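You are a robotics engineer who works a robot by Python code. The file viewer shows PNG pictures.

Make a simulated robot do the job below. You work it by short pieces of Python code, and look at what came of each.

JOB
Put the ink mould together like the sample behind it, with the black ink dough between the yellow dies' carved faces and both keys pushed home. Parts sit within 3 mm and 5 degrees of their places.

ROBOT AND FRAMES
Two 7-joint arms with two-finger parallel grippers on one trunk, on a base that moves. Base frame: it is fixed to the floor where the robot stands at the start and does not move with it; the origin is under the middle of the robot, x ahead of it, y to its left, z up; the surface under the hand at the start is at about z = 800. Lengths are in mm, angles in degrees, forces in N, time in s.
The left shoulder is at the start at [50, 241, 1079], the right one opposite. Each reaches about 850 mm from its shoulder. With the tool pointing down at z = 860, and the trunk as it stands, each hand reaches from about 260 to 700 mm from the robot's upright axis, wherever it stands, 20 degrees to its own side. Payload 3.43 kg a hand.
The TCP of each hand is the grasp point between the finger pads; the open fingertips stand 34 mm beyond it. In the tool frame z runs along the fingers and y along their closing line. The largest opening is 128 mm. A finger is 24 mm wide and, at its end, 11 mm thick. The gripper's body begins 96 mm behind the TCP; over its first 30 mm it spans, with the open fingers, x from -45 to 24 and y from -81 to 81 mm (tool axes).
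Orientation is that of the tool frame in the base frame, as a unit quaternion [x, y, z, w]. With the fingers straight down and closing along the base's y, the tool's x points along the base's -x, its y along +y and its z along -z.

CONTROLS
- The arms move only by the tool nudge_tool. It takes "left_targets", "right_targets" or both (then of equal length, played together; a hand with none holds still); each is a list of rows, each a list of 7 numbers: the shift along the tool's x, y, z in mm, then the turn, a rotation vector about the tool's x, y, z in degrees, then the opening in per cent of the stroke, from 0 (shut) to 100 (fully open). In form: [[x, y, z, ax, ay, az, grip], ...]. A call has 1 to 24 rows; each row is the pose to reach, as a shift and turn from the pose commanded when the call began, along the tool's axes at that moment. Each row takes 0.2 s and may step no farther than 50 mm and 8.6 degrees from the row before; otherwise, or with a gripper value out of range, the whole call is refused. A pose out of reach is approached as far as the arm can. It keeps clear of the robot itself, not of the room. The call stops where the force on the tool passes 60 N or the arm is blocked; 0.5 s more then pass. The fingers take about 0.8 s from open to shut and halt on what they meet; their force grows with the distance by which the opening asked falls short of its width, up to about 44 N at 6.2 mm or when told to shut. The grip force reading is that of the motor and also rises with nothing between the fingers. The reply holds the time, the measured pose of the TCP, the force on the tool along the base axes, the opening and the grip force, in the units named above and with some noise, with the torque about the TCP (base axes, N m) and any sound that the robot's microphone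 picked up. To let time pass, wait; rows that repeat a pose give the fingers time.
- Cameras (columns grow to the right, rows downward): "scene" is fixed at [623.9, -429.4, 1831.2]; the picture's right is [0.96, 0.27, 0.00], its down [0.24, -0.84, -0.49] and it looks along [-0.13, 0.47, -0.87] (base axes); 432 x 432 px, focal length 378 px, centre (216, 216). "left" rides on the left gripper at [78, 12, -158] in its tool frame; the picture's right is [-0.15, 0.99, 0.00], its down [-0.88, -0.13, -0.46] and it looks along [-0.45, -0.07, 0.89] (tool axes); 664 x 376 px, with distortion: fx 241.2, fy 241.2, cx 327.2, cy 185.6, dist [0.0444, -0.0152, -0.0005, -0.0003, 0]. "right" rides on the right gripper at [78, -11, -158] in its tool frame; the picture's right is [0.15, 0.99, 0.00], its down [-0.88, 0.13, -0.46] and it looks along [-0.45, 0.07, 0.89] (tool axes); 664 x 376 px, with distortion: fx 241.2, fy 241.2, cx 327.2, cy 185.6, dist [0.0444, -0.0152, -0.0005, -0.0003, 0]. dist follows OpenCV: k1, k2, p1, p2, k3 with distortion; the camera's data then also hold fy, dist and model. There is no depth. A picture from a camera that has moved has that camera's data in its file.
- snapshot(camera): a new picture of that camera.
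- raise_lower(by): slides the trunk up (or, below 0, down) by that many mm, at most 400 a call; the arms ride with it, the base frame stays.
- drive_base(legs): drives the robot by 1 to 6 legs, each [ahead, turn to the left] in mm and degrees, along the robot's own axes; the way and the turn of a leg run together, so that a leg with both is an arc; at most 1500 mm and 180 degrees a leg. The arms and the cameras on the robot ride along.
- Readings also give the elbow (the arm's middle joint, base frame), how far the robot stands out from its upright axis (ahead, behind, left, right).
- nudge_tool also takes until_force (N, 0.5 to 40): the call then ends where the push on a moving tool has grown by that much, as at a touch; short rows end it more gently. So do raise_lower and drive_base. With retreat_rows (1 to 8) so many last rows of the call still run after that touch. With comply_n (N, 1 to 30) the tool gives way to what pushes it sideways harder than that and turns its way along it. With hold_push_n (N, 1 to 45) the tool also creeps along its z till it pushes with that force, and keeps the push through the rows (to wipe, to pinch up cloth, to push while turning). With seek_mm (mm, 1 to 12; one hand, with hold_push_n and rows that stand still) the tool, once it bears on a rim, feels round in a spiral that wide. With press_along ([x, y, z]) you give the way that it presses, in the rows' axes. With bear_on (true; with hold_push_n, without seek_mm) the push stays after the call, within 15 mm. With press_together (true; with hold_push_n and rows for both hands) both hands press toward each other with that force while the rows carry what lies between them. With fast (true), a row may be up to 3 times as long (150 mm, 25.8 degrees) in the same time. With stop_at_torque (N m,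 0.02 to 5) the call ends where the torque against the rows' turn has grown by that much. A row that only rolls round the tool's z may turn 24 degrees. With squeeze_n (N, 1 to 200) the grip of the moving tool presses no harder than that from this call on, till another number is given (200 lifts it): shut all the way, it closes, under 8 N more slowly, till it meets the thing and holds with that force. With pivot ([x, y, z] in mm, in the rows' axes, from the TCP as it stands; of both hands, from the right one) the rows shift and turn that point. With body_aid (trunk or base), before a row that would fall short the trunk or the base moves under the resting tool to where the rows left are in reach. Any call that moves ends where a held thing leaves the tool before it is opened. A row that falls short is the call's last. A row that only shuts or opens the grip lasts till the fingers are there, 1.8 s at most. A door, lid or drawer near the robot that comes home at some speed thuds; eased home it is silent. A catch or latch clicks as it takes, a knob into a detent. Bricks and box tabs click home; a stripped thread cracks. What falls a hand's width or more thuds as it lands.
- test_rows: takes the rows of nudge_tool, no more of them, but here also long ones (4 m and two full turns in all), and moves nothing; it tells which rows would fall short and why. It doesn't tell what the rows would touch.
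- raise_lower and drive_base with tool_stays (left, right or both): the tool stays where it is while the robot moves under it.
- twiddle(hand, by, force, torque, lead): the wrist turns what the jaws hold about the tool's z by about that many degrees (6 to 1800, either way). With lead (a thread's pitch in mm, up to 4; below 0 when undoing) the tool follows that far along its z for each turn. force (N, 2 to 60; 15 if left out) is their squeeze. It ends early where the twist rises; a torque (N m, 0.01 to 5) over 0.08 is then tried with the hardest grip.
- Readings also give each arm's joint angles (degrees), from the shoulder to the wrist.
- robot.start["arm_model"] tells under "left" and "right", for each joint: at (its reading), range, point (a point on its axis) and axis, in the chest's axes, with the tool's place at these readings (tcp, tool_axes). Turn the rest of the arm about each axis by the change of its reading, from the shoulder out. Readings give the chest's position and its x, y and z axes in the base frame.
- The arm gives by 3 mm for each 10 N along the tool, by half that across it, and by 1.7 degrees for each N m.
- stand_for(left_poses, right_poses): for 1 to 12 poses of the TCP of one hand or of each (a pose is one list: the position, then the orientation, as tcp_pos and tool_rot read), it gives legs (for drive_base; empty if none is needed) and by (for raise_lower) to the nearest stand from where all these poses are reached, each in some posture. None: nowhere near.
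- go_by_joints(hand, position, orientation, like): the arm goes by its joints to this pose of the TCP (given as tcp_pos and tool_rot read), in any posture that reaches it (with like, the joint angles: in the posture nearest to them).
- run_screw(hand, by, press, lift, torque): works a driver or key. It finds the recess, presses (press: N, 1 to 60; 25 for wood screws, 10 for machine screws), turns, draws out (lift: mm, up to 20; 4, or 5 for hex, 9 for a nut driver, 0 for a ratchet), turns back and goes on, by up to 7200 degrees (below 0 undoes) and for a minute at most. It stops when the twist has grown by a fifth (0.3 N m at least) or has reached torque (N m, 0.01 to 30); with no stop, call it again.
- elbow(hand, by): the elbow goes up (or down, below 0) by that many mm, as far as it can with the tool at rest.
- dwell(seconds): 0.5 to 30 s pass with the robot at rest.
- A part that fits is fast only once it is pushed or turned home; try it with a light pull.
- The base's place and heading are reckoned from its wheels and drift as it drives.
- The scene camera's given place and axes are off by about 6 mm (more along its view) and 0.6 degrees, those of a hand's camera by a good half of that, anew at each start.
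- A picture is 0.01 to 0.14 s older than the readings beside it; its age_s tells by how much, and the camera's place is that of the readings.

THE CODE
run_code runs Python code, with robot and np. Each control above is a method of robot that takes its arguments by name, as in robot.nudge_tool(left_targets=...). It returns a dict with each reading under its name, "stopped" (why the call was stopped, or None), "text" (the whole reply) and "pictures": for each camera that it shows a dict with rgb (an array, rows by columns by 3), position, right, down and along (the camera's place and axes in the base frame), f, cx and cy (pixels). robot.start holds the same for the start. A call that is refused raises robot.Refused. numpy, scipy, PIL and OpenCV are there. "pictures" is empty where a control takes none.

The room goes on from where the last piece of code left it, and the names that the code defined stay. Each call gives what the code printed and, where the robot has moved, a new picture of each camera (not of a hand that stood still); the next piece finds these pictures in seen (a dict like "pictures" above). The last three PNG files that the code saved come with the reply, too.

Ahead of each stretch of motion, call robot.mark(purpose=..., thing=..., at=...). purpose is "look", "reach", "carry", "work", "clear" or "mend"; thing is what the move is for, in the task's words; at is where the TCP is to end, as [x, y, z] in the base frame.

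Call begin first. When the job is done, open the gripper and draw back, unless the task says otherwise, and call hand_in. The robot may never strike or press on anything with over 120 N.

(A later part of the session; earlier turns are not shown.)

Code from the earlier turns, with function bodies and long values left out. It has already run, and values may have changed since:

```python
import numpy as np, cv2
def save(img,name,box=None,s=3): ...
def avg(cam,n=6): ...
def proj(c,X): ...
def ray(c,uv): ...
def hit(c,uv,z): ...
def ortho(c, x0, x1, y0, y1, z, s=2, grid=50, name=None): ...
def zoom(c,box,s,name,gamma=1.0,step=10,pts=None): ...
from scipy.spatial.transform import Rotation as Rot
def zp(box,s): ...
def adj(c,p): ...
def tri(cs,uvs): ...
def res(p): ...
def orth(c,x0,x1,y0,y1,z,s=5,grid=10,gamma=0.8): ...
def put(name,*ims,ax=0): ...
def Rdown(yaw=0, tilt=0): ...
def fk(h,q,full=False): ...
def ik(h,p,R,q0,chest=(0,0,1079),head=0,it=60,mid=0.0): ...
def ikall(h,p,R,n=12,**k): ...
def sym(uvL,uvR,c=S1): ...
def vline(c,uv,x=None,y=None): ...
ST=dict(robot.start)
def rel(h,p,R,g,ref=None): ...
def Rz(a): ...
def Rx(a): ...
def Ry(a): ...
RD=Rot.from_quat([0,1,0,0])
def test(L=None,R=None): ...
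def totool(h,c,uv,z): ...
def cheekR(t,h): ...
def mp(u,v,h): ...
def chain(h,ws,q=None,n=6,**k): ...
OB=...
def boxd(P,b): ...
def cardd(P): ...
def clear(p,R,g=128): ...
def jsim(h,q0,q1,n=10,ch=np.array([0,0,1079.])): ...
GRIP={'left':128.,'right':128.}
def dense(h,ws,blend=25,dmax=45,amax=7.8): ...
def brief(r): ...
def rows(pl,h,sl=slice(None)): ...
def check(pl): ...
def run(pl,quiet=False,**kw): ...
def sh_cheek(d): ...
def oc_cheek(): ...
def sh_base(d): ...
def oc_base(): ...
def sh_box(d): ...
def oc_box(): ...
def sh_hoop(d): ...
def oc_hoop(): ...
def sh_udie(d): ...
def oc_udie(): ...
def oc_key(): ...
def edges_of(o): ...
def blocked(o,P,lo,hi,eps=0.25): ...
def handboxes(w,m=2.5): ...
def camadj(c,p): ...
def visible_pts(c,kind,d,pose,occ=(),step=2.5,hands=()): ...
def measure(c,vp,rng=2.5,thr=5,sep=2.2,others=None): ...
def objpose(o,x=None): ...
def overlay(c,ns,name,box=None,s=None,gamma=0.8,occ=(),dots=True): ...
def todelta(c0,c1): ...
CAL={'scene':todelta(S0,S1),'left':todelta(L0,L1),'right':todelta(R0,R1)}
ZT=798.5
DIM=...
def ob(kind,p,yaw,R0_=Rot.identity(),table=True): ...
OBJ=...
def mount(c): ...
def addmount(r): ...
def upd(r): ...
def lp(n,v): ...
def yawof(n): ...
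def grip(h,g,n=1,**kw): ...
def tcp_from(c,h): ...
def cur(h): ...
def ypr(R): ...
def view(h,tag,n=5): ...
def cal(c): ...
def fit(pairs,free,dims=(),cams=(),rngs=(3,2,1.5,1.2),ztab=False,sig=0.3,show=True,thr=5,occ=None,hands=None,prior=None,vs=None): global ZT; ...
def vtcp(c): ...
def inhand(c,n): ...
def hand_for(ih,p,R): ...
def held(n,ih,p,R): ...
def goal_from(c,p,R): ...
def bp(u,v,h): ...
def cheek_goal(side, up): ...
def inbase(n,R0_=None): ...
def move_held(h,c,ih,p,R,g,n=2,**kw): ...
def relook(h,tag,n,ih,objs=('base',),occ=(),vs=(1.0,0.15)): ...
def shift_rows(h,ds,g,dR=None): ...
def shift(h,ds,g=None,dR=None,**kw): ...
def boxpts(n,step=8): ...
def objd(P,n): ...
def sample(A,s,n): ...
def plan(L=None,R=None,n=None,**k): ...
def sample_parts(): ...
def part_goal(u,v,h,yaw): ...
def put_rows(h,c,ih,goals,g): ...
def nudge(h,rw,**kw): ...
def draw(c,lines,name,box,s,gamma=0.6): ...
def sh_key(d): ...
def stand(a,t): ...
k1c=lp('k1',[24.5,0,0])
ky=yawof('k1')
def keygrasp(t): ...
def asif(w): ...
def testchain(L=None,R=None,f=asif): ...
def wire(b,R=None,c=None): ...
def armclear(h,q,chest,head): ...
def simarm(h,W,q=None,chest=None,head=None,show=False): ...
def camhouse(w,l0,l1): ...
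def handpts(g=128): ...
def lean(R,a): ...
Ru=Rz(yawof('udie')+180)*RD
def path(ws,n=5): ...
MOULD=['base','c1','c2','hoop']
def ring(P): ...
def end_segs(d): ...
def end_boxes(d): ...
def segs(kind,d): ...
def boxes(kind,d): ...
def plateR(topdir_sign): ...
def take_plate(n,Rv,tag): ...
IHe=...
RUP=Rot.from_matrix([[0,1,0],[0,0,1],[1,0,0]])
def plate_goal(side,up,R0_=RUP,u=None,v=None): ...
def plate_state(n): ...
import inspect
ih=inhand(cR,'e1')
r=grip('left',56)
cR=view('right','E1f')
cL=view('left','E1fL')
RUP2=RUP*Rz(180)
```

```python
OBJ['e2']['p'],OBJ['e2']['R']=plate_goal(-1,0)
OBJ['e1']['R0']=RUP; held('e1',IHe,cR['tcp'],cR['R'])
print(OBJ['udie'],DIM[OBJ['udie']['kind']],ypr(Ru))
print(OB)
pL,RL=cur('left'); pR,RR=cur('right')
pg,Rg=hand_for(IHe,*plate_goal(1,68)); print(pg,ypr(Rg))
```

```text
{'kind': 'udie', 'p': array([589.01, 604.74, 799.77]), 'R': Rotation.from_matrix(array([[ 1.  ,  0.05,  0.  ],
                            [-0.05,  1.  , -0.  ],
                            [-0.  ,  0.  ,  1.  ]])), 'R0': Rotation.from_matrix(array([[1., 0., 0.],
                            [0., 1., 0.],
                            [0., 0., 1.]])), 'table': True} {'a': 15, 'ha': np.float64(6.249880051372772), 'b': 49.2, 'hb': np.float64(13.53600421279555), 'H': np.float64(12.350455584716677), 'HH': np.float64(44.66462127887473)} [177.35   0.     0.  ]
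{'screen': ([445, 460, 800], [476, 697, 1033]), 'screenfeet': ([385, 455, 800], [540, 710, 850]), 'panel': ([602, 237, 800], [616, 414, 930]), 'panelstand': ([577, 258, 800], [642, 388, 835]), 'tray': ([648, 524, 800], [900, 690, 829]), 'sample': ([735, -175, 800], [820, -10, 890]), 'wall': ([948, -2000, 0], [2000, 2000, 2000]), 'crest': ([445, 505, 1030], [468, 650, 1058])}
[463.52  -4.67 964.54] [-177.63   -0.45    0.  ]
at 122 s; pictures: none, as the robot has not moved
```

```python
u0=OBJ['udie']['p']
pu=np.array([u0[0],u0[1],ZT+59])-Ru.apply([0,1.0,0])
hov=pu+[0,0,40]
def slerpR(Ra,Rb,t): return Rot.from_rotvec((Rb*Ra.inv()).as_rotvec()*t)*Ra
back=pL-RL.apply([0,0,70])
L=[(back,RL,56),(np.array([560,280,1075.]),slerpR(RL,Ru,0.45),50),(np.array([590,480,1065.]),slerpR(RL,Ru,0.85),46),(np.array([590,590,1000.]),Ru,46),(hov,Ru,46)]
plL=plan(L=L)
nL=len(plL['left']); print(nL)
plR=plan(R=[(pg+[20,-5,25],slerpR(RR,Rg,0.8),0),(pg,Rg,0)],n=10)
wait=2
Rr=[(pR,RR,0)]*wait+plR['right']; Rr=Rr+[Rr[-1]]*(nL-len(Rr))
pl={'left':plL['left'],'right':Rr}
ok=check(pl)
print(simarm('left',pl['left'],show=True))
print(simarm('right',pl['right']))
```

```text
20
left 20 rows; nearest ('screenfeet', 38) lowest 865
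right 20 rows; nearest ('sample', 215) lowest 930
left hand would fall short: row 15, 16, 17, 18, 19, 20 (row 15: joint 7 at its end (1 is at the shoulder); short by 15.0 mm and 2.0 degrees; another posture of the arm reaches the last pose; with body_aid the robot looks for a place from which the rows are in reach)
[ 523.   43. 1014.] [ 77.  39. -81. 117. 103. -54. -29.] [ 391.  480. 1155.] (('crest', 59), 0)
[ 525.   76. 1042.] [ 79.  44. -78. 117. 110. -58. -34.] [ 373.  499. 1168.] (('crest', 74), 0)
[ 530.  112. 1050.] [ 81.  46. -76. 113. 115. -66. -46.] [ 364.  507. 1175.] (('crest', 81), 0)
[ 537.  146. 1055.] [ 82.  47. -74. 109. 118. -74. -57.] [ 358.  512. 1181.] (('crest', 87), 0)
[ 543.  181. 1060.] [ 83.  48. -73. 105. 119. -81. -67.] [ 355.  515. 1187.] (('crest', 93), 0)
[ 549.  215. 1065.] [ 84.  49. -73. 101. 119. -88. -76.] [ 352.  517. 1193.] (('crest', 100), 0)
[ 555.  249. 1070.] [ 86.  50. -72.  97. 118. -94. -86.] [ 350.  519. 1199.] (('crest', 106), 0)
[ 561.  284. 1074.] [  87.   50.  -72.   93.  116. -100.  -96.] [ 348.  520. 1204.] (('crest', 112), 0)
[ 566.  321. 1073.] [  88.   51.  -73.   89.  113. -104. -107.] [ 344.  523. 1207.] (('crest', 116), 0)
[ 572.  359. 1071.] [  89.   52.  -73.   86.  109. -107. -118.] [ 340.  526. 1210.] (('crest', 120), 0)
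[ 577.  396. 1069.] [  90.   53.  -73.   83.  104. -110. -130.] [ 335.  528. 1212.] (('crest', 123), 0)
[ 583.  433. 1067.] [  90.   54.  -74.   80.   99. -110. -142.] [ 330.  531. 1215.] (('crest', 127), 0)
[ 589.  471. 1065.] [  91.   55.  -74.   77.   95. -110. -154.] [ 324.  535. 1216.] (('crest', 129), 0)
[ 590.  511. 1047.] [  90.   57.  -75.   74.   91. -107. -165.] [ 313.  540. 1212.] (('crest', 124), 0)
[ 590.  548. 1025.] [  93.   61.  -84.   75.   90. -100. -171.] [ 296.  548. 1218.] (('crest', 122), 11)
[ 590.  584. 1000.] [  97.   65.  -94.   79.   88.  -91. -171.] [ 275.  554. 1241.] (('crest', 96), 33)
[590. 596. 959.] [  96.   65. -102.   79.   87.  -83. -171.] [ 275.  555. 1238.] (('crest', 74), 38)
[589. 602. 925.] [  95.   65. -106.   79.   87.  -77. -171.] [ 279.  554. 1233.] (('screen', 62), 39)
[589. 605. 905.] [  93.   64. -108.   78.   87.  -74. -171.] [ 283.  553. 1229.] (('screen', 57), 40)
[589. 606. 899.] [  93.   64. -108.   77.   86.  -73. -171.] [ 284.  552. 1227.] (('crest', 53), 40)
left arm nearest ('crest', 53) ik error 40 end q [  93.   64. -108.   77.   86.  -73. -171.] elbow [ 284.  552. 1227.]
[  92.75   64.26 -108.04   77.42   86.38  -72.92 -171.  ]
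right arm nearest ('sample', 259) ik error 0 end q [ 97.  27. -98. 130. -88.  82. 110.] elbow [ 559. -287. 1241.]
[ 97.39  27.24 -98.26 130.14 -87.66  81.91 109.78]
at 122 s; pictures: scene
```

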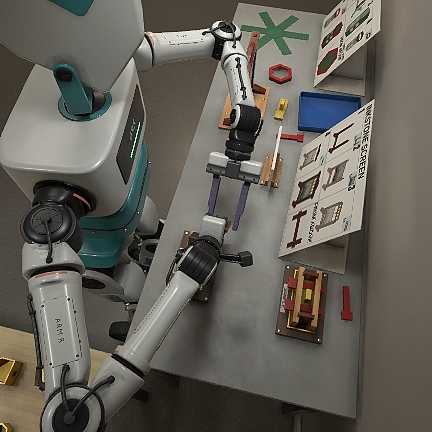

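```python
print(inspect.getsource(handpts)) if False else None
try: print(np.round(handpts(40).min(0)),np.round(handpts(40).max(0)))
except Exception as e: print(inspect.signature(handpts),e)
for nm,Rt in [('y0 t0',Rz(-2.65)*RD),('y0 t8',Rz(-2.65)*Ry(8)*RD),('y0 t12',Rz(-2.65)*Ry(12)*RD),('y0 t16',Rz(-2.65)*Ry(16)*RD),('y-90',Rz(-92.65)*RD)]:
    tip=np.array([u0[0],u0[1],ZT+25]); pu=tip-Rt.apply([0,1.0,34]); hov=pu+[0,0,40]
    L=[(back,RL,56),(np.array([560,280,1075.]),slerpR(RL,Rt,0.6),50),(np.array([605,480,1065.]),Rt,46),(np.array([605,590,1000.]),Rt,46),(hov,Rt,46),(pu,Rt,46)]
    p_=plan(L=L); print(nm,'tool z',Rt.apply([0,0,1]),'clear at grasp',clear(pu,Rt,46))
    check(p_); simarm('left',p_['left'])
```

```text
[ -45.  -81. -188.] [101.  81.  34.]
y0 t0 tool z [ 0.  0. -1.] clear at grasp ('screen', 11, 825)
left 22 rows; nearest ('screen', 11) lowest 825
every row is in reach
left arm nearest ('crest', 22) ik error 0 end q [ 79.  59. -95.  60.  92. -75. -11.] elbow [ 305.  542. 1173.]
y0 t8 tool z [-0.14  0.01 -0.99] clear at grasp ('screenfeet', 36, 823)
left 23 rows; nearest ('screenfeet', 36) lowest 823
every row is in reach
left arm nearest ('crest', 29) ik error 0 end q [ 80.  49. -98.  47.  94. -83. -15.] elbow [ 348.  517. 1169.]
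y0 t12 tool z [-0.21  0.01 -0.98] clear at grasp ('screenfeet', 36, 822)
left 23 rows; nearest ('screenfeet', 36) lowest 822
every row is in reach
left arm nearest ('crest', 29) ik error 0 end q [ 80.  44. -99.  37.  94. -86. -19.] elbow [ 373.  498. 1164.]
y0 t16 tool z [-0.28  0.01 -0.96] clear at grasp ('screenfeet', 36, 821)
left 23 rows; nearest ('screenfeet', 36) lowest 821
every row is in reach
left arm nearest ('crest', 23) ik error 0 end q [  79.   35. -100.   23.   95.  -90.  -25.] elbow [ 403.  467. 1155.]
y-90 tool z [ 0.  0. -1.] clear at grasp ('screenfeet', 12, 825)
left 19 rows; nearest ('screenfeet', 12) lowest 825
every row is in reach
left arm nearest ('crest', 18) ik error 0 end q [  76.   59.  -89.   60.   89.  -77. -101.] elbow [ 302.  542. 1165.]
at 122 s; pictures: scene
```

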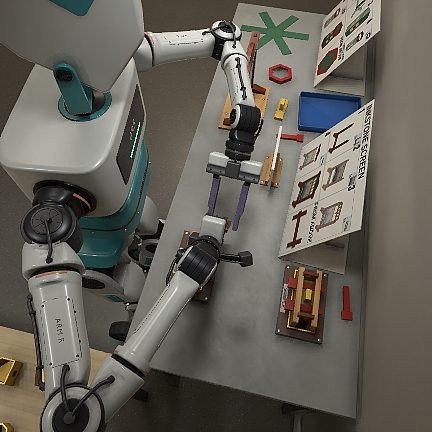

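```python
Rt=Rz(-2.65)*Ry(8)*RD
tip=np.array([u0[0],u0[1],ZT+25]); pu=tip-Rt.apply([0,1.0,34]); hov=pu+[0,0,40]
L=[(back,RL,56),(np.array([560,280,1075.]),slerpR(RL,Rt,0.6),50),(np.array([605,480,1065.]),Rt,46),(np.array([605,590,1000.]),Rt,46),(hov,Rt,46),(pu,Rt,46)]
p_=plan(L=L); simarm('left',p_['left'],show=True)
print(ST['trunk travel left (down, up)'])
```

```text
[ 523.   43. 1014.] [ 77.  39. -81. 117. 103. -54. -29.] [ 391.  480. 1155.] (('crest', 59), 0)
[ 524.   75. 1042.] [ 80.  44. -78. 118. 109. -58. -32.] [ 373.  499. 1169.] (('crest', 75), 0)
[ 529.  103. 1049.] [ 83.  47. -78. 118. 109. -61. -25.] [ 360.  511. 1183.] (('crest', 90), 0)
[ 533.  129. 1053.] [ 85.  50. -79. 119. 109. -64. -19.] [ 349.  520. 1194.] (('crest', 102), 0)
[ 538.  155. 1056.] [ 88.  52. -79. 118. 109. -67. -14.] [ 340.  526. 1204.] (('crest', 114), 0)
[ 542.  180. 1060.] [ 90.  54. -80. 117. 109. -71.  -8.] [ 332.  530. 1212.] (('crest', 124), 0)
[ 547.  206. 1064.] [ 93.  55. -81. 116. 109. -75.  -4.] [ 326.  533. 1220.] (('crest', 133), 0)
[ 551.  231. 1068.] [ 95.  56. -82. 114. 109. -79.   1.] [ 322.  535. 1227.] (('crest', 141), 0)
[ 556.  257. 1072.] [ 97.  56. -83. 111. 109. -83.   5.] [ 320.  536. 1234.] (('crest', 148), 0)
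[ 561.  285. 1074.] [ 99.  56. -84. 108. 108. -88.   9.] [ 319.  536. 1239.] (('crest', 153), 0)
[ 569.  321. 1073.] [100.  56. -85. 103. 107. -92.  10.] [ 316.  537. 1242.] (('crest', 155), 0)
[ 578.  359. 1071.] [101.  56. -87.  97. 105. -96.  11.] [ 317.  536. 1244.] (('crest', 156), 0)
[ 586.  396. 1069.] [ 102.   55.  -89.   91.  103. -100.   11.] [ 321.  534. 1247.] (('crest', 156), 0)
[ 594.  433. 1067.] [ 102.   53.  -91.   83.  100. -103.   11.] [ 329.  529. 1250.] (('crest', 155), 0)
[ 603.  472. 1065.] [ 102.   51.  -93.   74.   98. -106.   10.] [ 340.  522. 1252.] (('crest', 154), 0)
[ 605.  511. 1047.] [ 101.   51.  -94.   68.   95. -104.    4.] [ 339.  523. 1245.] (('crest', 144), 0)
[ 605.  548. 1025.] [  99.   52.  -95.   62.   94. -102.   -3.] [ 339.  525. 1237.] (('crest', 132), 0)
[ 605.  583. 1001.] [ 96.  51. -96.  54.  92. -99. -10.] [ 343.  523. 1228.] (('crest', 118), 0)
[601. 595. 961.] [ 92.  52. -97.  52.  92. -94. -12.] [ 341.  525. 1212.] (('crest', 95), 0)
[596. 601. 918.] [ 87.  52. -97.  51.  93. -89. -13.] [ 340.  525. 1195.] (('crest', 70), 0)
[594. 603. 884.] [ 83.  51. -97.  49.  93. -85. -14.] [ 343.  522. 1180.] (('crest', 47), 0)
[594. 604. 865.] [ 81.  50. -98.  47.  93. -83. -15.] [ 347.  519. 1172.] (('crest', 34), 0)
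[594. 604. 858.] [ 80.  49. -98.  47.  94. -83. -15.] [ 348.  517. 1169.] (('crest', 29), 0)
left arm nearest ('crest', 29) ik error 0 end q [ 80.  49. -98.  47.  94. -83. -15.] elbow [ 348.  517. 1169.]
[-381.0, 20.0]
at 122 s; pictures: none, as the robot has not moved
```

```python
Rm=Rz(2.37)*Ry(8)*RD; pm=bp(0,0,37.7+12.7)-Rm.apply([0,1,34])
W=[(hov,Rt,20),(np.array([605,590,1000.]),Rt,20),(np.array([600,480,1050.]),Rt,20),(np.array([520,100,1000.]),Rm,20),(pm+[0,0,60],Rm,20),(pm,Rm,20)]
q=simarm('left',p_['left']); 
WW=[(a[0]*(1-t)+b[0]*t,slerpR(a[1],b[1],t),20) for a,b in zip(W[:-1],W[1:]) for t in np.linspace(0.2,1,5)]
simarm('left',WW,q=q)
L=[(back,RL,56),(np.array([560,280,1060.]),slerpR(RL,Rt,0.7),50),(np.array([605,480,1040.]),Rt,46),(np.array([603,595,985.]),Rt,46),(hov,Rt,46)]
plL=plan(L=L); nL=len(plL['left'])
Rr=[(pR,RR,0)]*wait+plR['right']; Rr=Rr+[Rr[-1]]*(nL-len(Rr))
pl={'left':plL['left'],'right':Rr}
ok=check(pl); simarm('left',pl['left'])
# distance between the two hands along the way
from scipy.spatial import cKDTree
print([int(cKDTree(a[1].apply(handpts(a[2]))+a[0]).query(b[1].apply(handpts(9))+b[0])[0].min()) for a,b in zip(pl['left'],pl['right'])])
```

```text
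left arm nearest ('crest', 29) ik error 0 end q [ 80.  49. -98.  47.  94. -83. -15.] elbow [ 348.  517. 1169.]
left arm nearest ('crest', 70) ik error 0 end q [  87.  -11. -101.   89.   96.  -79.   91.] elbow [ 485.  235. 1191.]
left 22 rows; nearest ('screenfeet', 39) lowest 863
right 22 rows; nearest ('sample', 215) lowest 930
every row is in reach
left arm nearest ('crest', 58) ik error 0 end q [ 85.  51. -98.  50.  94. -87. -14.] elbow [ 341.  524. 1188.]
[15, 52, 71, 89, 109, 126, 134, 136, 134, 143, 164, 203, 239, 276, 315, 354, 392, 430, 451, 454, 456, 457]
at 122 s; pictures: scene
```

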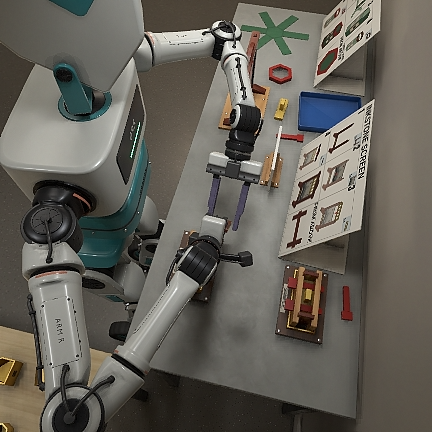

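```python
robot.mark(purpose='carry',thing='second end plate to the left grooves (left hand heads for the upper die)',at=[float(v) for v in pg])
r=run(pl)
cR=relook('right','E1g','e1',IHe,objs=MOULD,occ=['ldie','dough','e2']); plate_state('e1')
overlay(cR,MOULD+['e1'],'a.png',box=(280,80,390,200),s=8,occ=['e1','e2','ldie','dough'])
cL=view('left','U1')
overlay(cL,['udie'],'b.png',box=(250,70,410,200),s=6)
```

```text
t 127.0 stopped: None
  left [596.8, 600.6, 897.7] ypr [-2.87  8.26  0.02] F [0.1, -0.7, 0.1] M [0.02, -0.03, -0.03] w 46.5 gf 0.0 q [ 84.  51. -97.  49.  93. -87. -14.]
  right [464.5, -6.8, 962.2] ypr [-178.17   -0.57    0.11] F [1.1, 0.5, 0.2] M [0.02, 0.01, 0.03] w 8.9 gf 43.9 q [ 97.  27. -99. 130. -88.  81. 110.]
  ["left joints allow a turn about the tool's z of: [150.0, -180.0]", "right joints allow a turn about the tool's z of: [60.0, -280.0]", 'chest position: [169.1, 15.7, 1210.2]']
E1g/base:68,0.08 E1g/c1:41,0.19 E1g/c2:71,0.16 E1g/hoop:130,0.07
  E1g tcp shift [ 0.24 -0.56 -1.05] turn [0.05 0.26 0.04]
-> e1 in base [  0.17  49.08 102.9 ] [-0.48  0.34 -0.16]
e1 lower end in base [-0.01 53.87 65.79] ypr [-0.48  0.34 -0.16]
at 127 s; pictures: scene, right, left, a.png, b.png
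```

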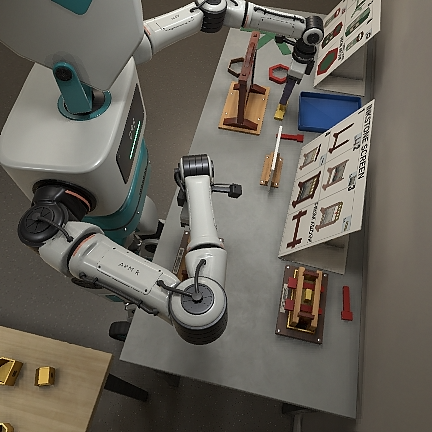

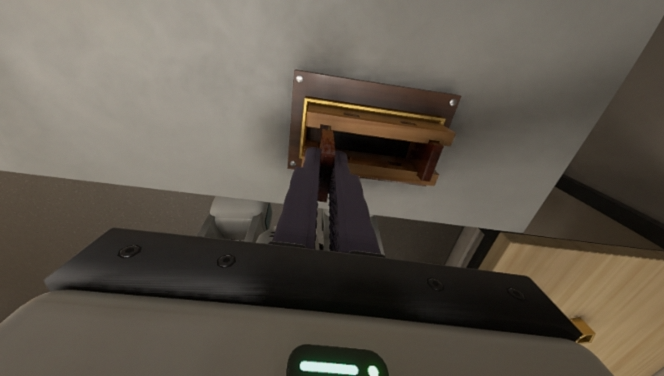

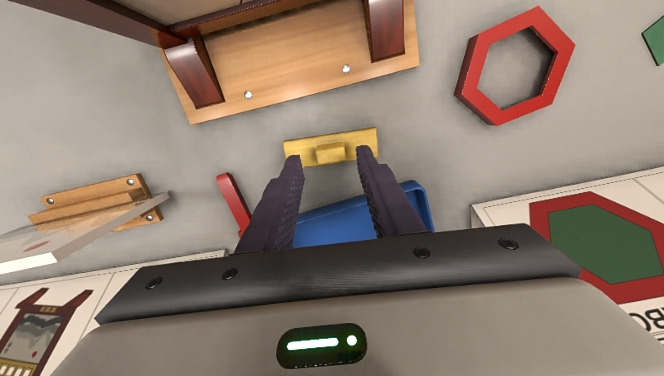

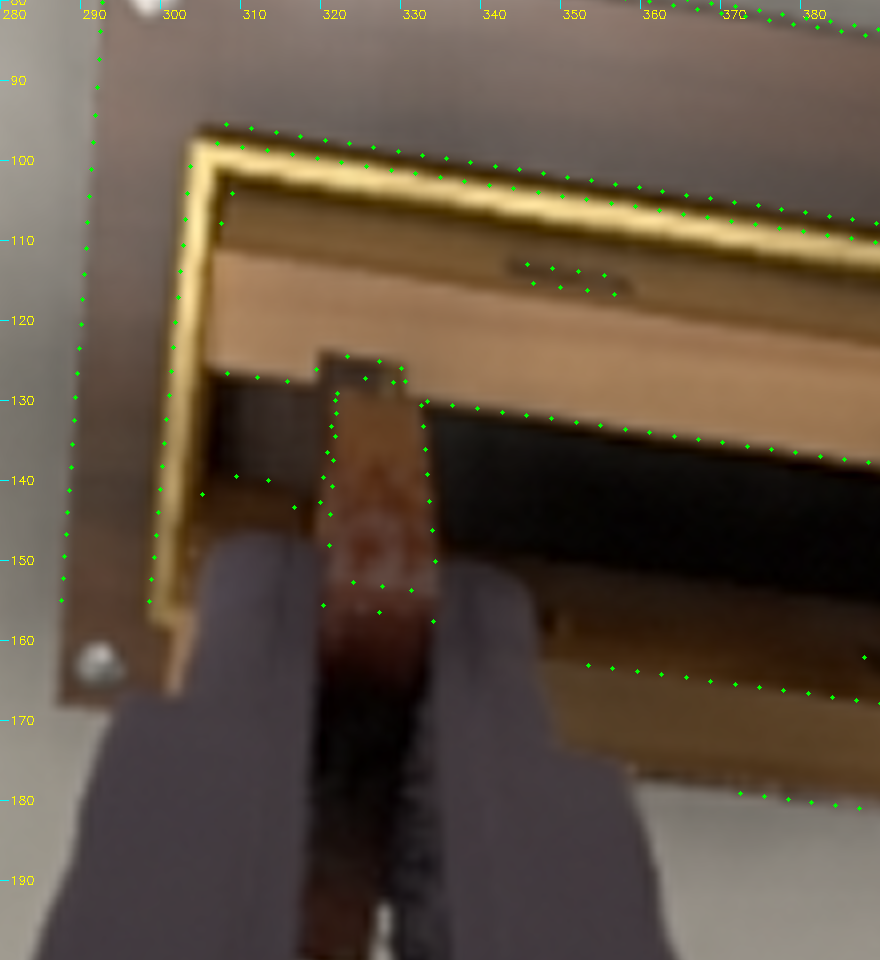

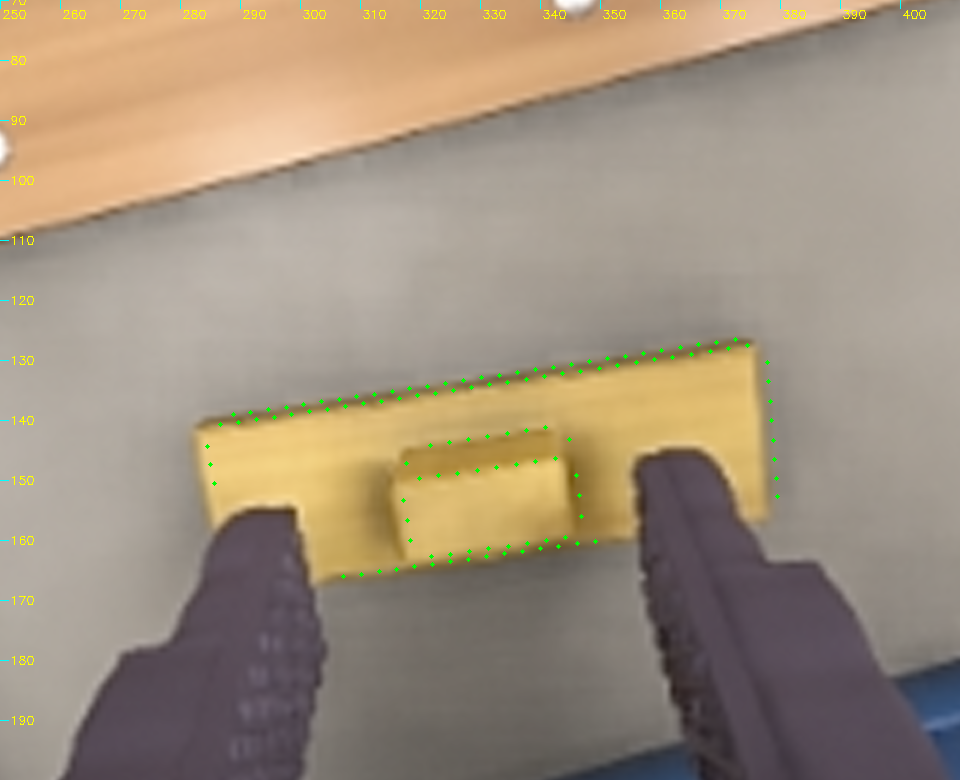

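```python
pe=hand_for(IHe,*plate_goal(1,0))[0]
robot.mark(purpose='carry',thing='second end plate down the left grooves',at=[float(v) for v in pe])
goals=[plate_goal(1,up,u=0.3,v=56.0) for up in (65,63,60,56,51,46,41,36,31,26,21,16,11,6,3,0.5,-1.5,-3)]
rw=put_rows('right',cR,IHe,goals,0)
print(robot.test_rows(right_targets=rw)['text'])
r=nudge('right',rw,until_force=8)
cR=relook('right','E1h','e1',IHe,objs=MOULD,occ=['ldie','dough','e2']); plate_state('e1')
```

```text
every row is in reach
t 130.8 stopped: None
  left [596.7, 600.6, 898.2] ypr [-2.87  8.26  0.02] F [0.0, 1.5, -1.2] M [0.01, -0.01, 0.0] w 46.5 gf 0.0 q [ 84.  51. -97.  49.  93. -87. -14.]
  right [464.6, -4.5, 894.8] ypr [-177.59   -0.11   -0.23] F [-0.3, -0.7, 4.1] M [-0.03, -0.06, 0.01] w 8.9 gf 44.2 q [  90.   26. -107.  128. -100.   76.  111.]
  ["right joints allow a turn about the tool's z of: [60.0, -280.0]", 'chest position: [168.9, 15.6, 1210.4]']
E1h/base:49,0.16 E1h/c1:45,0.18 E1h/c2:116,0.12 E1h/hoop:147,0.07
  E1h tcp shift [ 1.2  -0.68 -1.25] turn [ 0.1  -0.16  0.08]
-> e1 in base [ 0.79 51.03 36.12] [ 0.1  -0.42  0.26]
e1 lower end in base [ 1.05 56.1  -0.95] ypr [ 0.1  -0.42  0.26]
at 131 s; pictures: scene, right
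```

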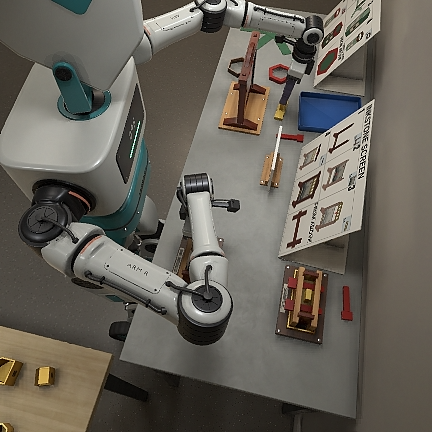

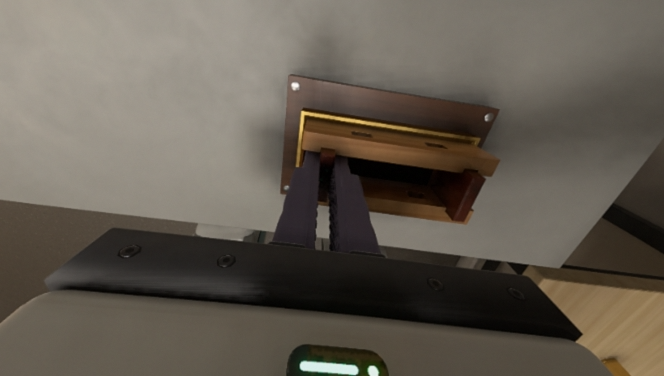

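```python
OBJ['e1']['p'],OBJ['e1']['R']=plate_goal(1,0)
cL=view('left','U2')
_=fit([(cL,['udie'])],{},vs=(2,0.3),rngs=(3,2,1.2))
overlay(cL,['udie'],'b.png',box=(270,110,390,180),s=8)
pgu,Rgu=goal_from(cL,pu,Rt); print(pgu,ypr(Rgu), rel('left',pgu,Rgu,44))
```

```text
U2/udie:50,0.09
  U2 tcp shift [-0.53  1.41  2.25] turn [ 0.28 -0.13 -0.09]
[594.11 601.9  856.19] [-2.6   8.12 -0.29] [-3.66496230013889, 1.3784379571453713, 42.799816697869346, 0.42884980769765896, -0.1871016660084916, -0.3076193366323779, 34.375]
at 131 s; pictures: b.png
```

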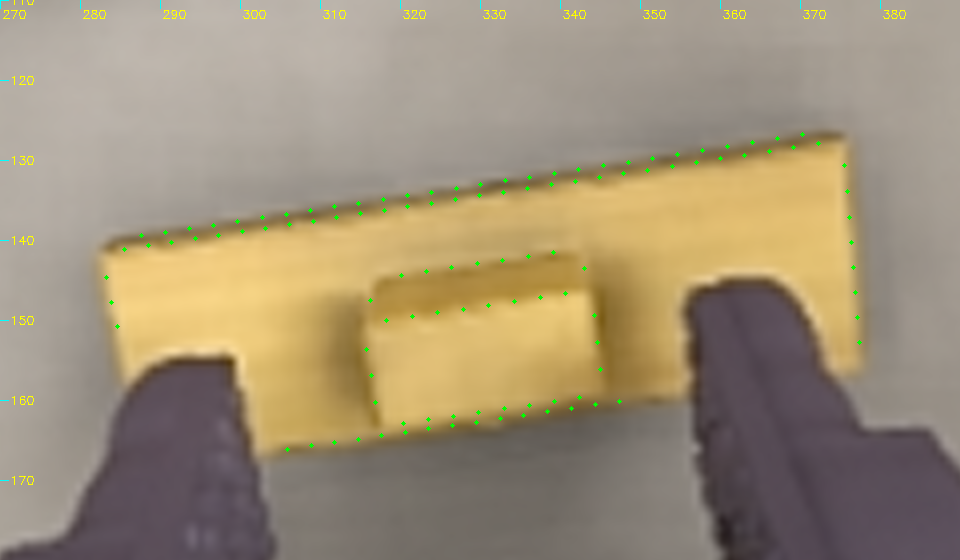

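```python
robot.mark(purpose='reach',thing='upper die, by its handle (right hand lets go of the end plate)',at=[float(v) for v in pgu])
pl=plan(L=[(pgu+[0,0,1],Rgu,42)],n=5)
rl=[rel('left',*w) for w in pl['left']]
rr=[[0,0,0,0,0,0,19/1.28]]*len(rl)
r=upd(robot.nudge_tool(left_targets=rl,right_targets=rr)); GRIP['left']=42; GRIP['right']=19; brief(r)
cL=view('left','U3'); _=fit([(cL,['udie'])],{},vs=(2,0.3),rngs=(3,2,1.2))
ih=inhand(cL,'udie'); print('handle grasp point in tool',ih[0]+ih[1].apply([0,0,25]))
overlay(cL,['udie'],'b.png',box=(250,110,410,210),s=6)
```

```text
t 132.5 stopped: None
  left [592.6, 603.7, 854.3] ypr [-2.56  8.25 -0.41] F [0.0, -0.2, 0.3] M [0.03, -0.02, 0.01] w 42.5 gf 0.1 q [ 79.  49. -96.  45.  93. -83. -16.]
  right [464.7, -4.5, 894.9] ypr [-177.59   -0.22   -0.23] F [-0.2, 0.3, 0.3] M [0.0, 0.02, -0.03] w 18.6 gf 0.0 q [  90.   26. -107.  128. -100.   76.  111.]
  ["left joints allow a turn about the tool's z of: [150.0, -190.0]", "right joints allow a turn about the tool's z of: [60.0, -280.0]", 'chest position: [169.1, 15.7, 1210.4]']
U3/udie:69,0.22
  U3 tcp shift [-1.    1.69 -0.27] turn [ 0.1  -0.07  0.14]
handle grasp point in tool [ 0.34  0.45 31.66]
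at 133 s; pictures: scene, right, left, b.png
```

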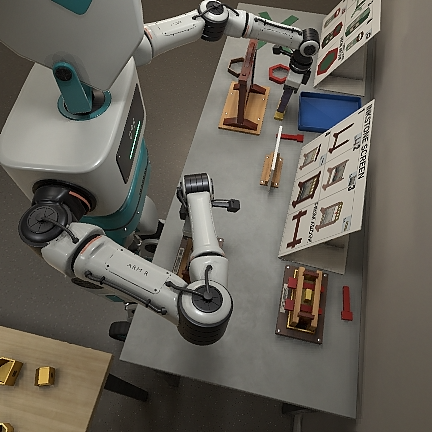

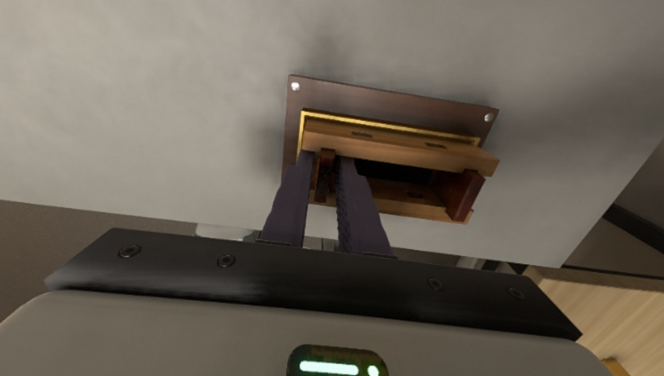

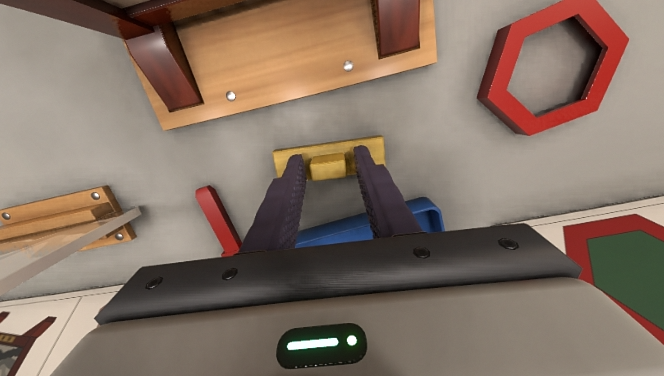

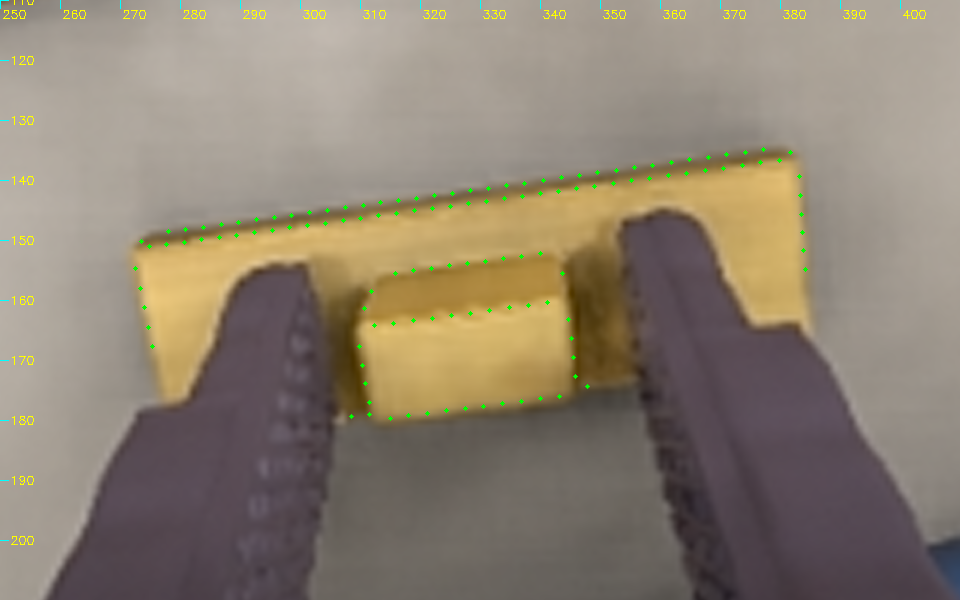

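```python
pR,RR=cur('right')
pl=plan(R=[(pR+[-1,0,55],RR,19)],n=5)
rr=[rel('right',*w) for w in pl['right']]
rl=[[0,0,0,0,0,0,15/1.28]]*len(rr)
robot.mark(purpose='clear',thing='second end plate (left hand grips the upper die)',at=[float(v) for v in pR+[0,0,55]])
r=upd(robot.nudge_tool(left_targets=rl,right_targets=rr)); GRIP['left']=15; brief(r)
cL=view('left','U4'); _=fit([(cL,['udie'])],{},vs=(2,0.7),rngs=(3,2,1.2))
IHu=inhand(cL,'udie'); print(IHu[0],np.round(IHu[1].as_matrix(),3),'handle grasp point in tool',IHu[0]+IHu[1].apply([0,0,25]))
overlay(cL,['udie'],'b.png',box=(250,110,410,210),s=6)
cR=view('right','M5'); _=fit([(cR,MOULD)],{},vs=(1,0.15),rngs=(2.5,1.5,1.2),occ=['e1','e2','ldie','dough'])
overlay(cR,MOULD+['e1','e2'],'a.png',box=(270,60,490,210),s=5,occ=['e1','e2','ldie','dough'])
```

```text
t 133.8 stopped: None
  left [592.7, 603.6, 854.3] ypr [-2.56  8.25 -0.41] F [-0.2, 0.3, 0.1] M [0.05, -0.01, -0.06] w 27.2 gf 44.0 q [ 79.  49. -96.  45.  93. -83. -16.]
  right [464.3, -4.3, 947.8] ypr [-177.59   -0.22   -0.23] F [0.8, 0.8, 0.8] M [0.0, 0.03, -0.03] w 18.6 gf 0.1 q [  96.   27. -101.  130.  -91.   80.  111.]
  ["left joints allow a turn about the tool's z of: [150.0, -190.0]", "right joints allow a turn about the tool's z of: [60.0, -280.0]", 'chest position: [169.1, 15.7, 1210.3]']
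U4/udie:52,0.19
  U4 tcp shift [-1.15  1.45  0.27] turn [-0.11 -0.14 -0.02]
[-3.23  1.18 56.94] [[-0.99  0.    0.14]
 [-0.    1.   -0.01]
 [-0.14 -0.01 -0.99]] handle grasp point in tool [ 0.31  0.92 32.19]
M5/base:68,0.17 M5/c1:36,0.18 M5/c2:84,0.08 M5/hoop:128,0.07
  M5 tcp shift [-0.83  0.03 -1.67] turn [-0.01  0.19 -0.01]
at 134 s; pictures: scene, right, left, b.png, a.png
```

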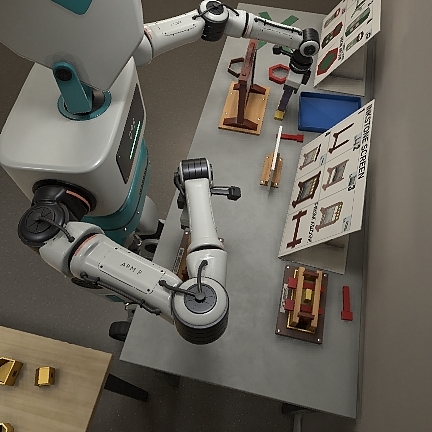

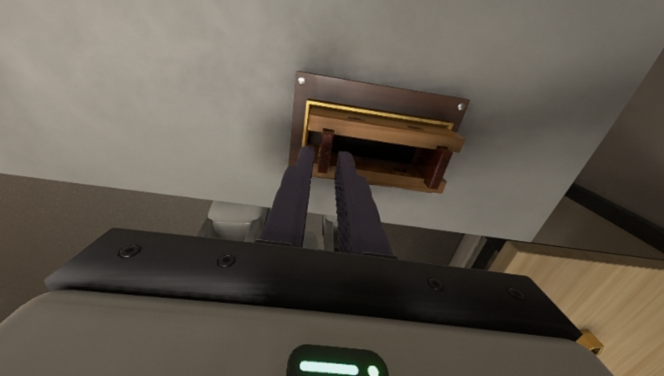

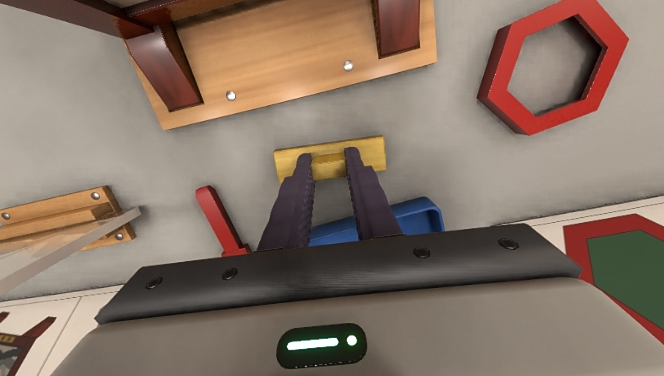

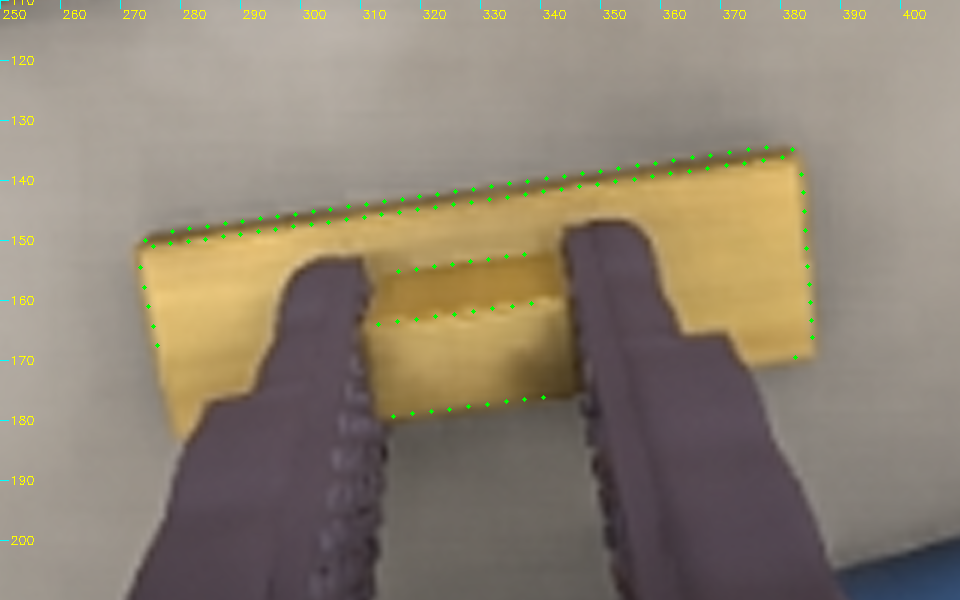

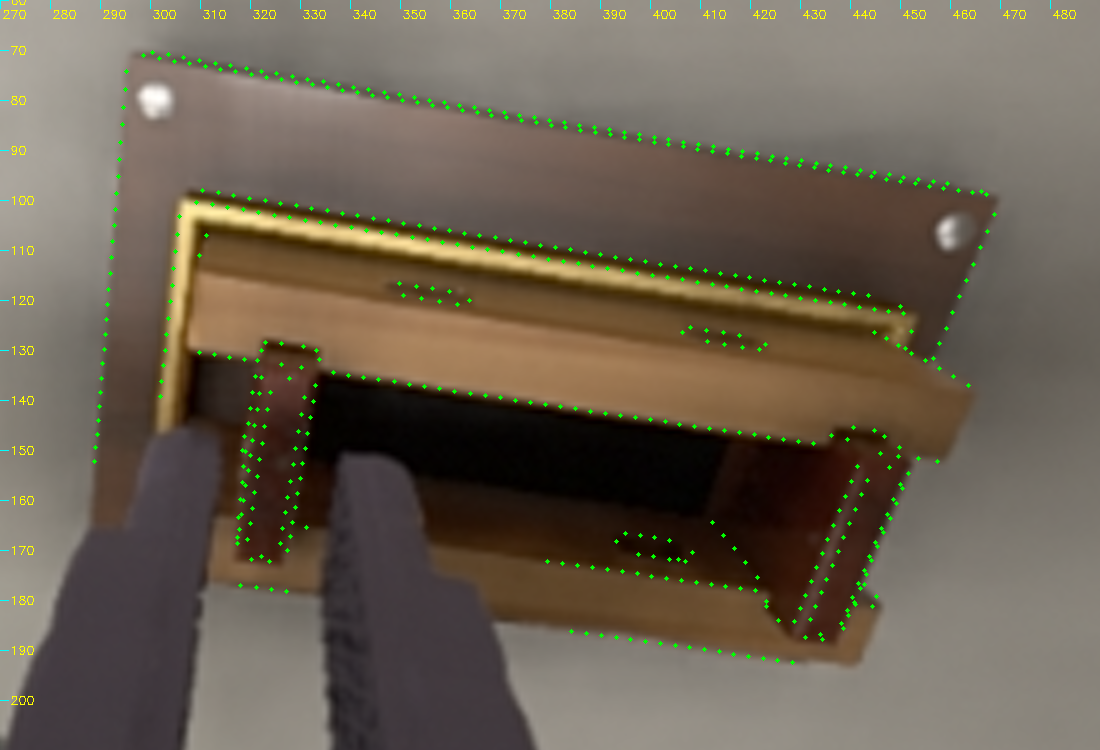

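```python
print(OBJ['k1'],OBJ['k2'],DIM[OBJ['k1']['kind']]); print(ky,k1c)
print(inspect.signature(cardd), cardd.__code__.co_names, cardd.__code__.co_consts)
for t in (15,20,25,30):
    p,R=keygrasp(t); print(t,p,ypr(R),clear(p,R,105))
print(DIM.keys()); print(OBJ['dough'],DIM[OBJ['dough']['kind']], inbase('dough'), inbase('ldie'), DIM[OBJ['ldie']['kind']])
```

```text
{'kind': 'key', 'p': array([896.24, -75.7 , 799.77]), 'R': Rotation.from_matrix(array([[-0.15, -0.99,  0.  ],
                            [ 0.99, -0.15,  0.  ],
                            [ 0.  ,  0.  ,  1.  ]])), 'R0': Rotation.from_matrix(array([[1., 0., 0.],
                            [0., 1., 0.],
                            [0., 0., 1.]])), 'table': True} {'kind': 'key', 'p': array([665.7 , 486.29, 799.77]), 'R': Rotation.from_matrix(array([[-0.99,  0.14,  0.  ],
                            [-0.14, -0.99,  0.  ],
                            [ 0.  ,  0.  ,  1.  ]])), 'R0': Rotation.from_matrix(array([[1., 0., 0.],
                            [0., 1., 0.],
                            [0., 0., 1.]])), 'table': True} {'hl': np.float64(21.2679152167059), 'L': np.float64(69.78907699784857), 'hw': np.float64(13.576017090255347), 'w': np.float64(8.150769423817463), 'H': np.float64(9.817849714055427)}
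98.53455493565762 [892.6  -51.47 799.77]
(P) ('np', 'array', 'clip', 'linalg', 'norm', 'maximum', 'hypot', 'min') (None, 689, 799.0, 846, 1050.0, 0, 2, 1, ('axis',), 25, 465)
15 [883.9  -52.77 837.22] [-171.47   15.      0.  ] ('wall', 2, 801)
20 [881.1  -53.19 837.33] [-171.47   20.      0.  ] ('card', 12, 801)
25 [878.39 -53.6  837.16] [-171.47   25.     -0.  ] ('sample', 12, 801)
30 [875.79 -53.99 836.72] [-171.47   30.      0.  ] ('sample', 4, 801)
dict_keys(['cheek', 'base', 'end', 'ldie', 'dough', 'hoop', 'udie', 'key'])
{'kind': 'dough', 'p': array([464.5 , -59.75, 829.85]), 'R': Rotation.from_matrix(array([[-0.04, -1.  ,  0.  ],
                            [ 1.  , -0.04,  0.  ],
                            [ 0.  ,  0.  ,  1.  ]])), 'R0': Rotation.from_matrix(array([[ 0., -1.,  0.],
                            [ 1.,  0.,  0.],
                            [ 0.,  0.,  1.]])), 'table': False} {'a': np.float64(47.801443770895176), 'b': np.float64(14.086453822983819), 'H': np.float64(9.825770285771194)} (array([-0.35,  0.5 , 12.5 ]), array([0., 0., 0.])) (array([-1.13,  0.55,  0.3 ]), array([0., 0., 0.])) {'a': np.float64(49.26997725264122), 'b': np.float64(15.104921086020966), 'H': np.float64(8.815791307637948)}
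at 134 s; pictures: none, as the robot has not moved
```

```python
def clears(p,R,g):
    P=R.apply(handpts(g))+p; d={k:round(boxd(P,OB[k])) for k in ('sample','wall')}; d['card']=round(cardd(P)); return d
for t in (19,21,23):
  for off,g in ((0,105),(5,114),(10,124)):
    p,R=keygrasp(t); p=p+R.apply([0,off,0]); print(t,off,np.round(p),clears(p,R,g), [clears(p+R.apply([0,0,-d]),R,g)['card'] for d in (20,40,80)])
print(handpts(105)[handpts(105)[:,2]<-90].shape); H_=handpts(105)
for z0 in range(-190,-90,10):
    m=(H_[:,2]>=z0)&(H_[:,2]<z0+10)
    if m.any(): print(z0,H_[m].min(0),H_[m].max(0))
cS=view('scene','S9')
zoom(cS,(270,200,390,360),7,'a.png',gamma=0.8)
```

```text
19 0 [882. -53. 837.] {'sample': 23, 'wall': 16, 'card': 13} [14, 4, 12]
19 5 [882. -58. 837.] {'sample': 23, 'wall': 15, 'card': 17} [18, 9, 15]
19 10 [883. -63. 837.] {'sample': 23, 'wall': 15, 'card': 22} [22, 14, 15]
21 0 [881. -53. 837.] {'sample': 19, 'wall': 23, 'card': 12} [12, 7, 7]
21 5 [881. -58. 837.] {'sample': 19, 'wall': 23, 'card': 17} [15, 11, 11]
21 10 [882. -63. 837.] {'sample': 19, 'wall': 22, 'card': 22} [18, 15, 15]
23 0 [879. -53. 837.] {'sample': 16, 'wall': 31, 'card': 12} [8, 10, 5]
23 5 [880. -58. 837.] {'sample': 16, 'wall': 30, 'card': 17} [12, 14, 10]
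23 10 [881. -63. 837.] {'sample': 16, 'wall': 29, 'card': 22} [16, 18, 15]
(52, 3)
-190 [  64.  -27. -188.] [ 101.   27. -188.]
-150 [ -45.  -81. -150.] [ 101.   81. -150.]
-130 [ -45.  -81. -126.] [  24.   81. -126.]
-100 [-45. -81. -96.] [ 24.  81. -96.]
at 134 s; pictures: a.png
```

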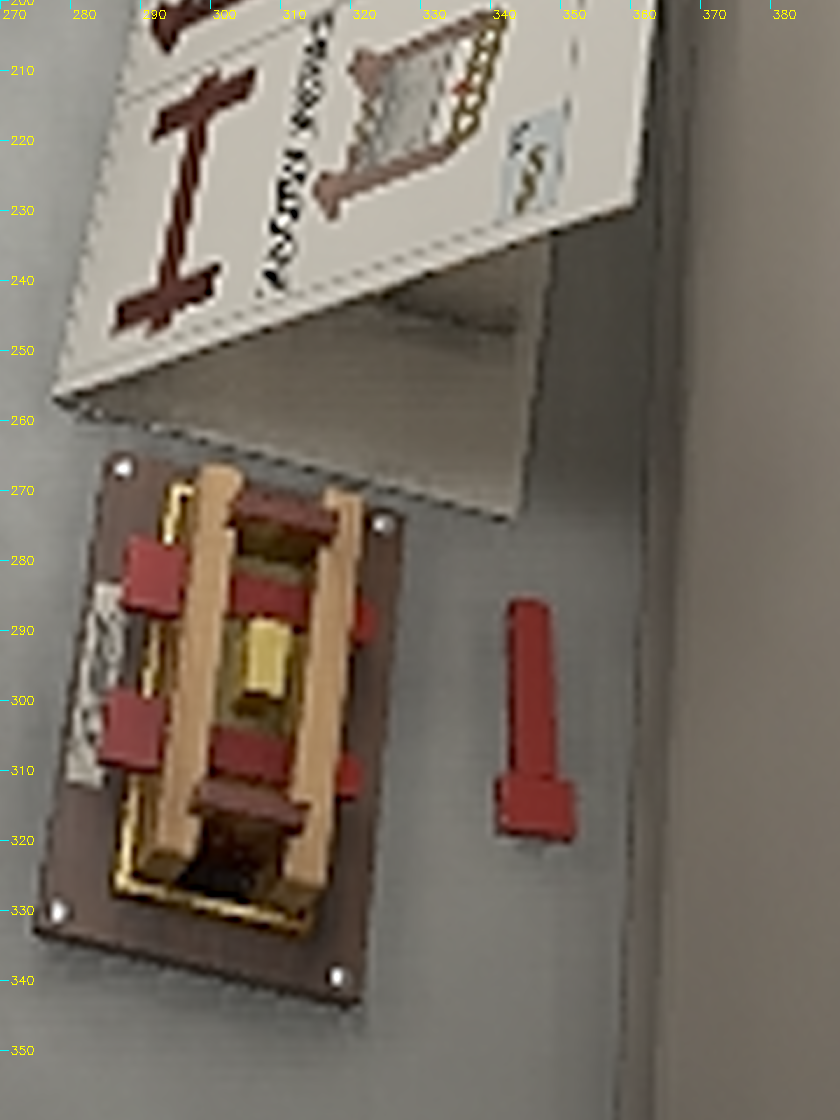

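```python
OBJ['udie']['table']=False
def keygrasp2(t=21,off=4):
    o=OBJ['k1']; D=DIM['key']; kyaw=yawof(o['R']) if False else np.degrees(np.arctan2(*o['R'].apply([1,0,0])[[1,0]]))
    c=lp('k1',[(D['L']-D['hl'])/2,0,0]); R=Rz(kyaw-90)*Ry(-t)*Rz(180)*RD
    return c+[0,0,1.5+12*np.sin(np.radians(t))]-R.apply([0,0,34])+R.apply([0,off,0]),R
pk,Rk=keygrasp2(); hk=pk+Rk.apply([0,22,-45]); print(pk,hk,clears(hk,Rk,112))
ph,Rh=hand_for(IHu,*part_goal(-0.2,0.5,82,0)); print(ph,ypr(Rh))
pL,RL=cur('left'); pR,RR=cur('right')
L=[(pL+[4,-2,70],RL,15),(np.array([603,560,1010.]),RL,15),(np.array([590,400,1050.]),slerpR(RL,Rh,0.3),15),(np.array([500,20,1010.]),Rh,15),(ph+[0,0,25],Rh,15),(ph,Rh,15)]
R=[(pR+[15,-10,35],RR,30),(np.array([650,-100,995.]),slerpR(RR,Rk,0.6),80),(np.array([815,-100,965.]),Rk,112),(hk,Rk,112)]
plL=plan(L=L); nL=len(plL['left']); plR=plan(R=R,n=nL-3)
pl={'left':plL['left'],'right':plR['right']+[plR['right'][-1]]*(nL-len(plR['right']))}
check(pl); simarm('left',pl['left']); simarm('right',pl['right'])
print([clears(*w) for w in pl['right'][-9:]])
print([int(cKDTree(a[1].apply(handpts(a[2]))+a[0]).query(b[1].apply(handpts(b[2]))+b[0])[0].min()) for a,b in zip(pl['left'],pl['right'])])
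print(np.round([w[0] for w in pl['left']]))
```

```text
[881.18 -57.47 837.31] [868.5  -81.62 879.33] {'sample': 20, 'wall': 35, 'card': 32}
[469.52 -60.13 956.18] [ 2.29  8.13 -0.6 ]
left 21 rows; nearest ('screenfeet', 39) lowest 847
right 21 rows; nearest ('sample', 12) lowest 843
every row is in reach
left arm nearest ('crest', 46) ik error 0 end q [ 92. -10. -95.  91. 100. -83.  92.] elbow [ 487.  242. 1220.]
right arm nearest ('card', 72) ik error 0 end q [  84.   26. -102.   59. -101.   58.   41.] elbow [ 561. -280. 1177.]
[{'sample': 37, 'wall': 93, 'card': 51}, {'sample': 15, 'wall': 74, 'card': 46}, {'sample': 12, 'wall': 58, 'card': 36}, {'sample': 17, 'wall': 45, 'card': 33}, {'sample': 19, 'wall': 38, 'card': 32}, {'sample': 20, 'wall': 35, 'card': 32}, {'sample': 20, 'wall': 35, 'card': 32}, {'sample': 20, 'wall': 35, 'card': 32}, {'sample': 20, 'wall': 35, 'card': 32}]
[461, 465, 458, 449, 422, 395, 366, 333, 294, 260, 222, 193, 175, 169, 179, 201, 220, 234, 242, 240, 239]
[[ 596.  602.  882.]
 [ 599.  598.  926.]
 [ 601.  581.  966.]
 [ 602.  561. 1004.]
 [ 600.  521. 1020.]
 [ 596.  479. 1030.]
 [ 593.  437. 1041.]
 [ 588.  394. 1049.]
 [ 579.  352. 1045.]
 [ 569.  310. 1040.]
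 [ 559.  268. 1036.]
 [ 549.  225. 1032.]
 [ 539.  183. 1027.]
 [ 529.  141. 1023.]
 [ 519.   99. 1018.]
 [ 509.   57. 1014.]
 [ 498.   15. 1008.]
 [ 483.  -24.  994.]
 [ 472.  -53.  981.]
 [ 470.  -60.  963.]
 [ 470.  -60.  956.]]
at 134 s; pictures: scene
```

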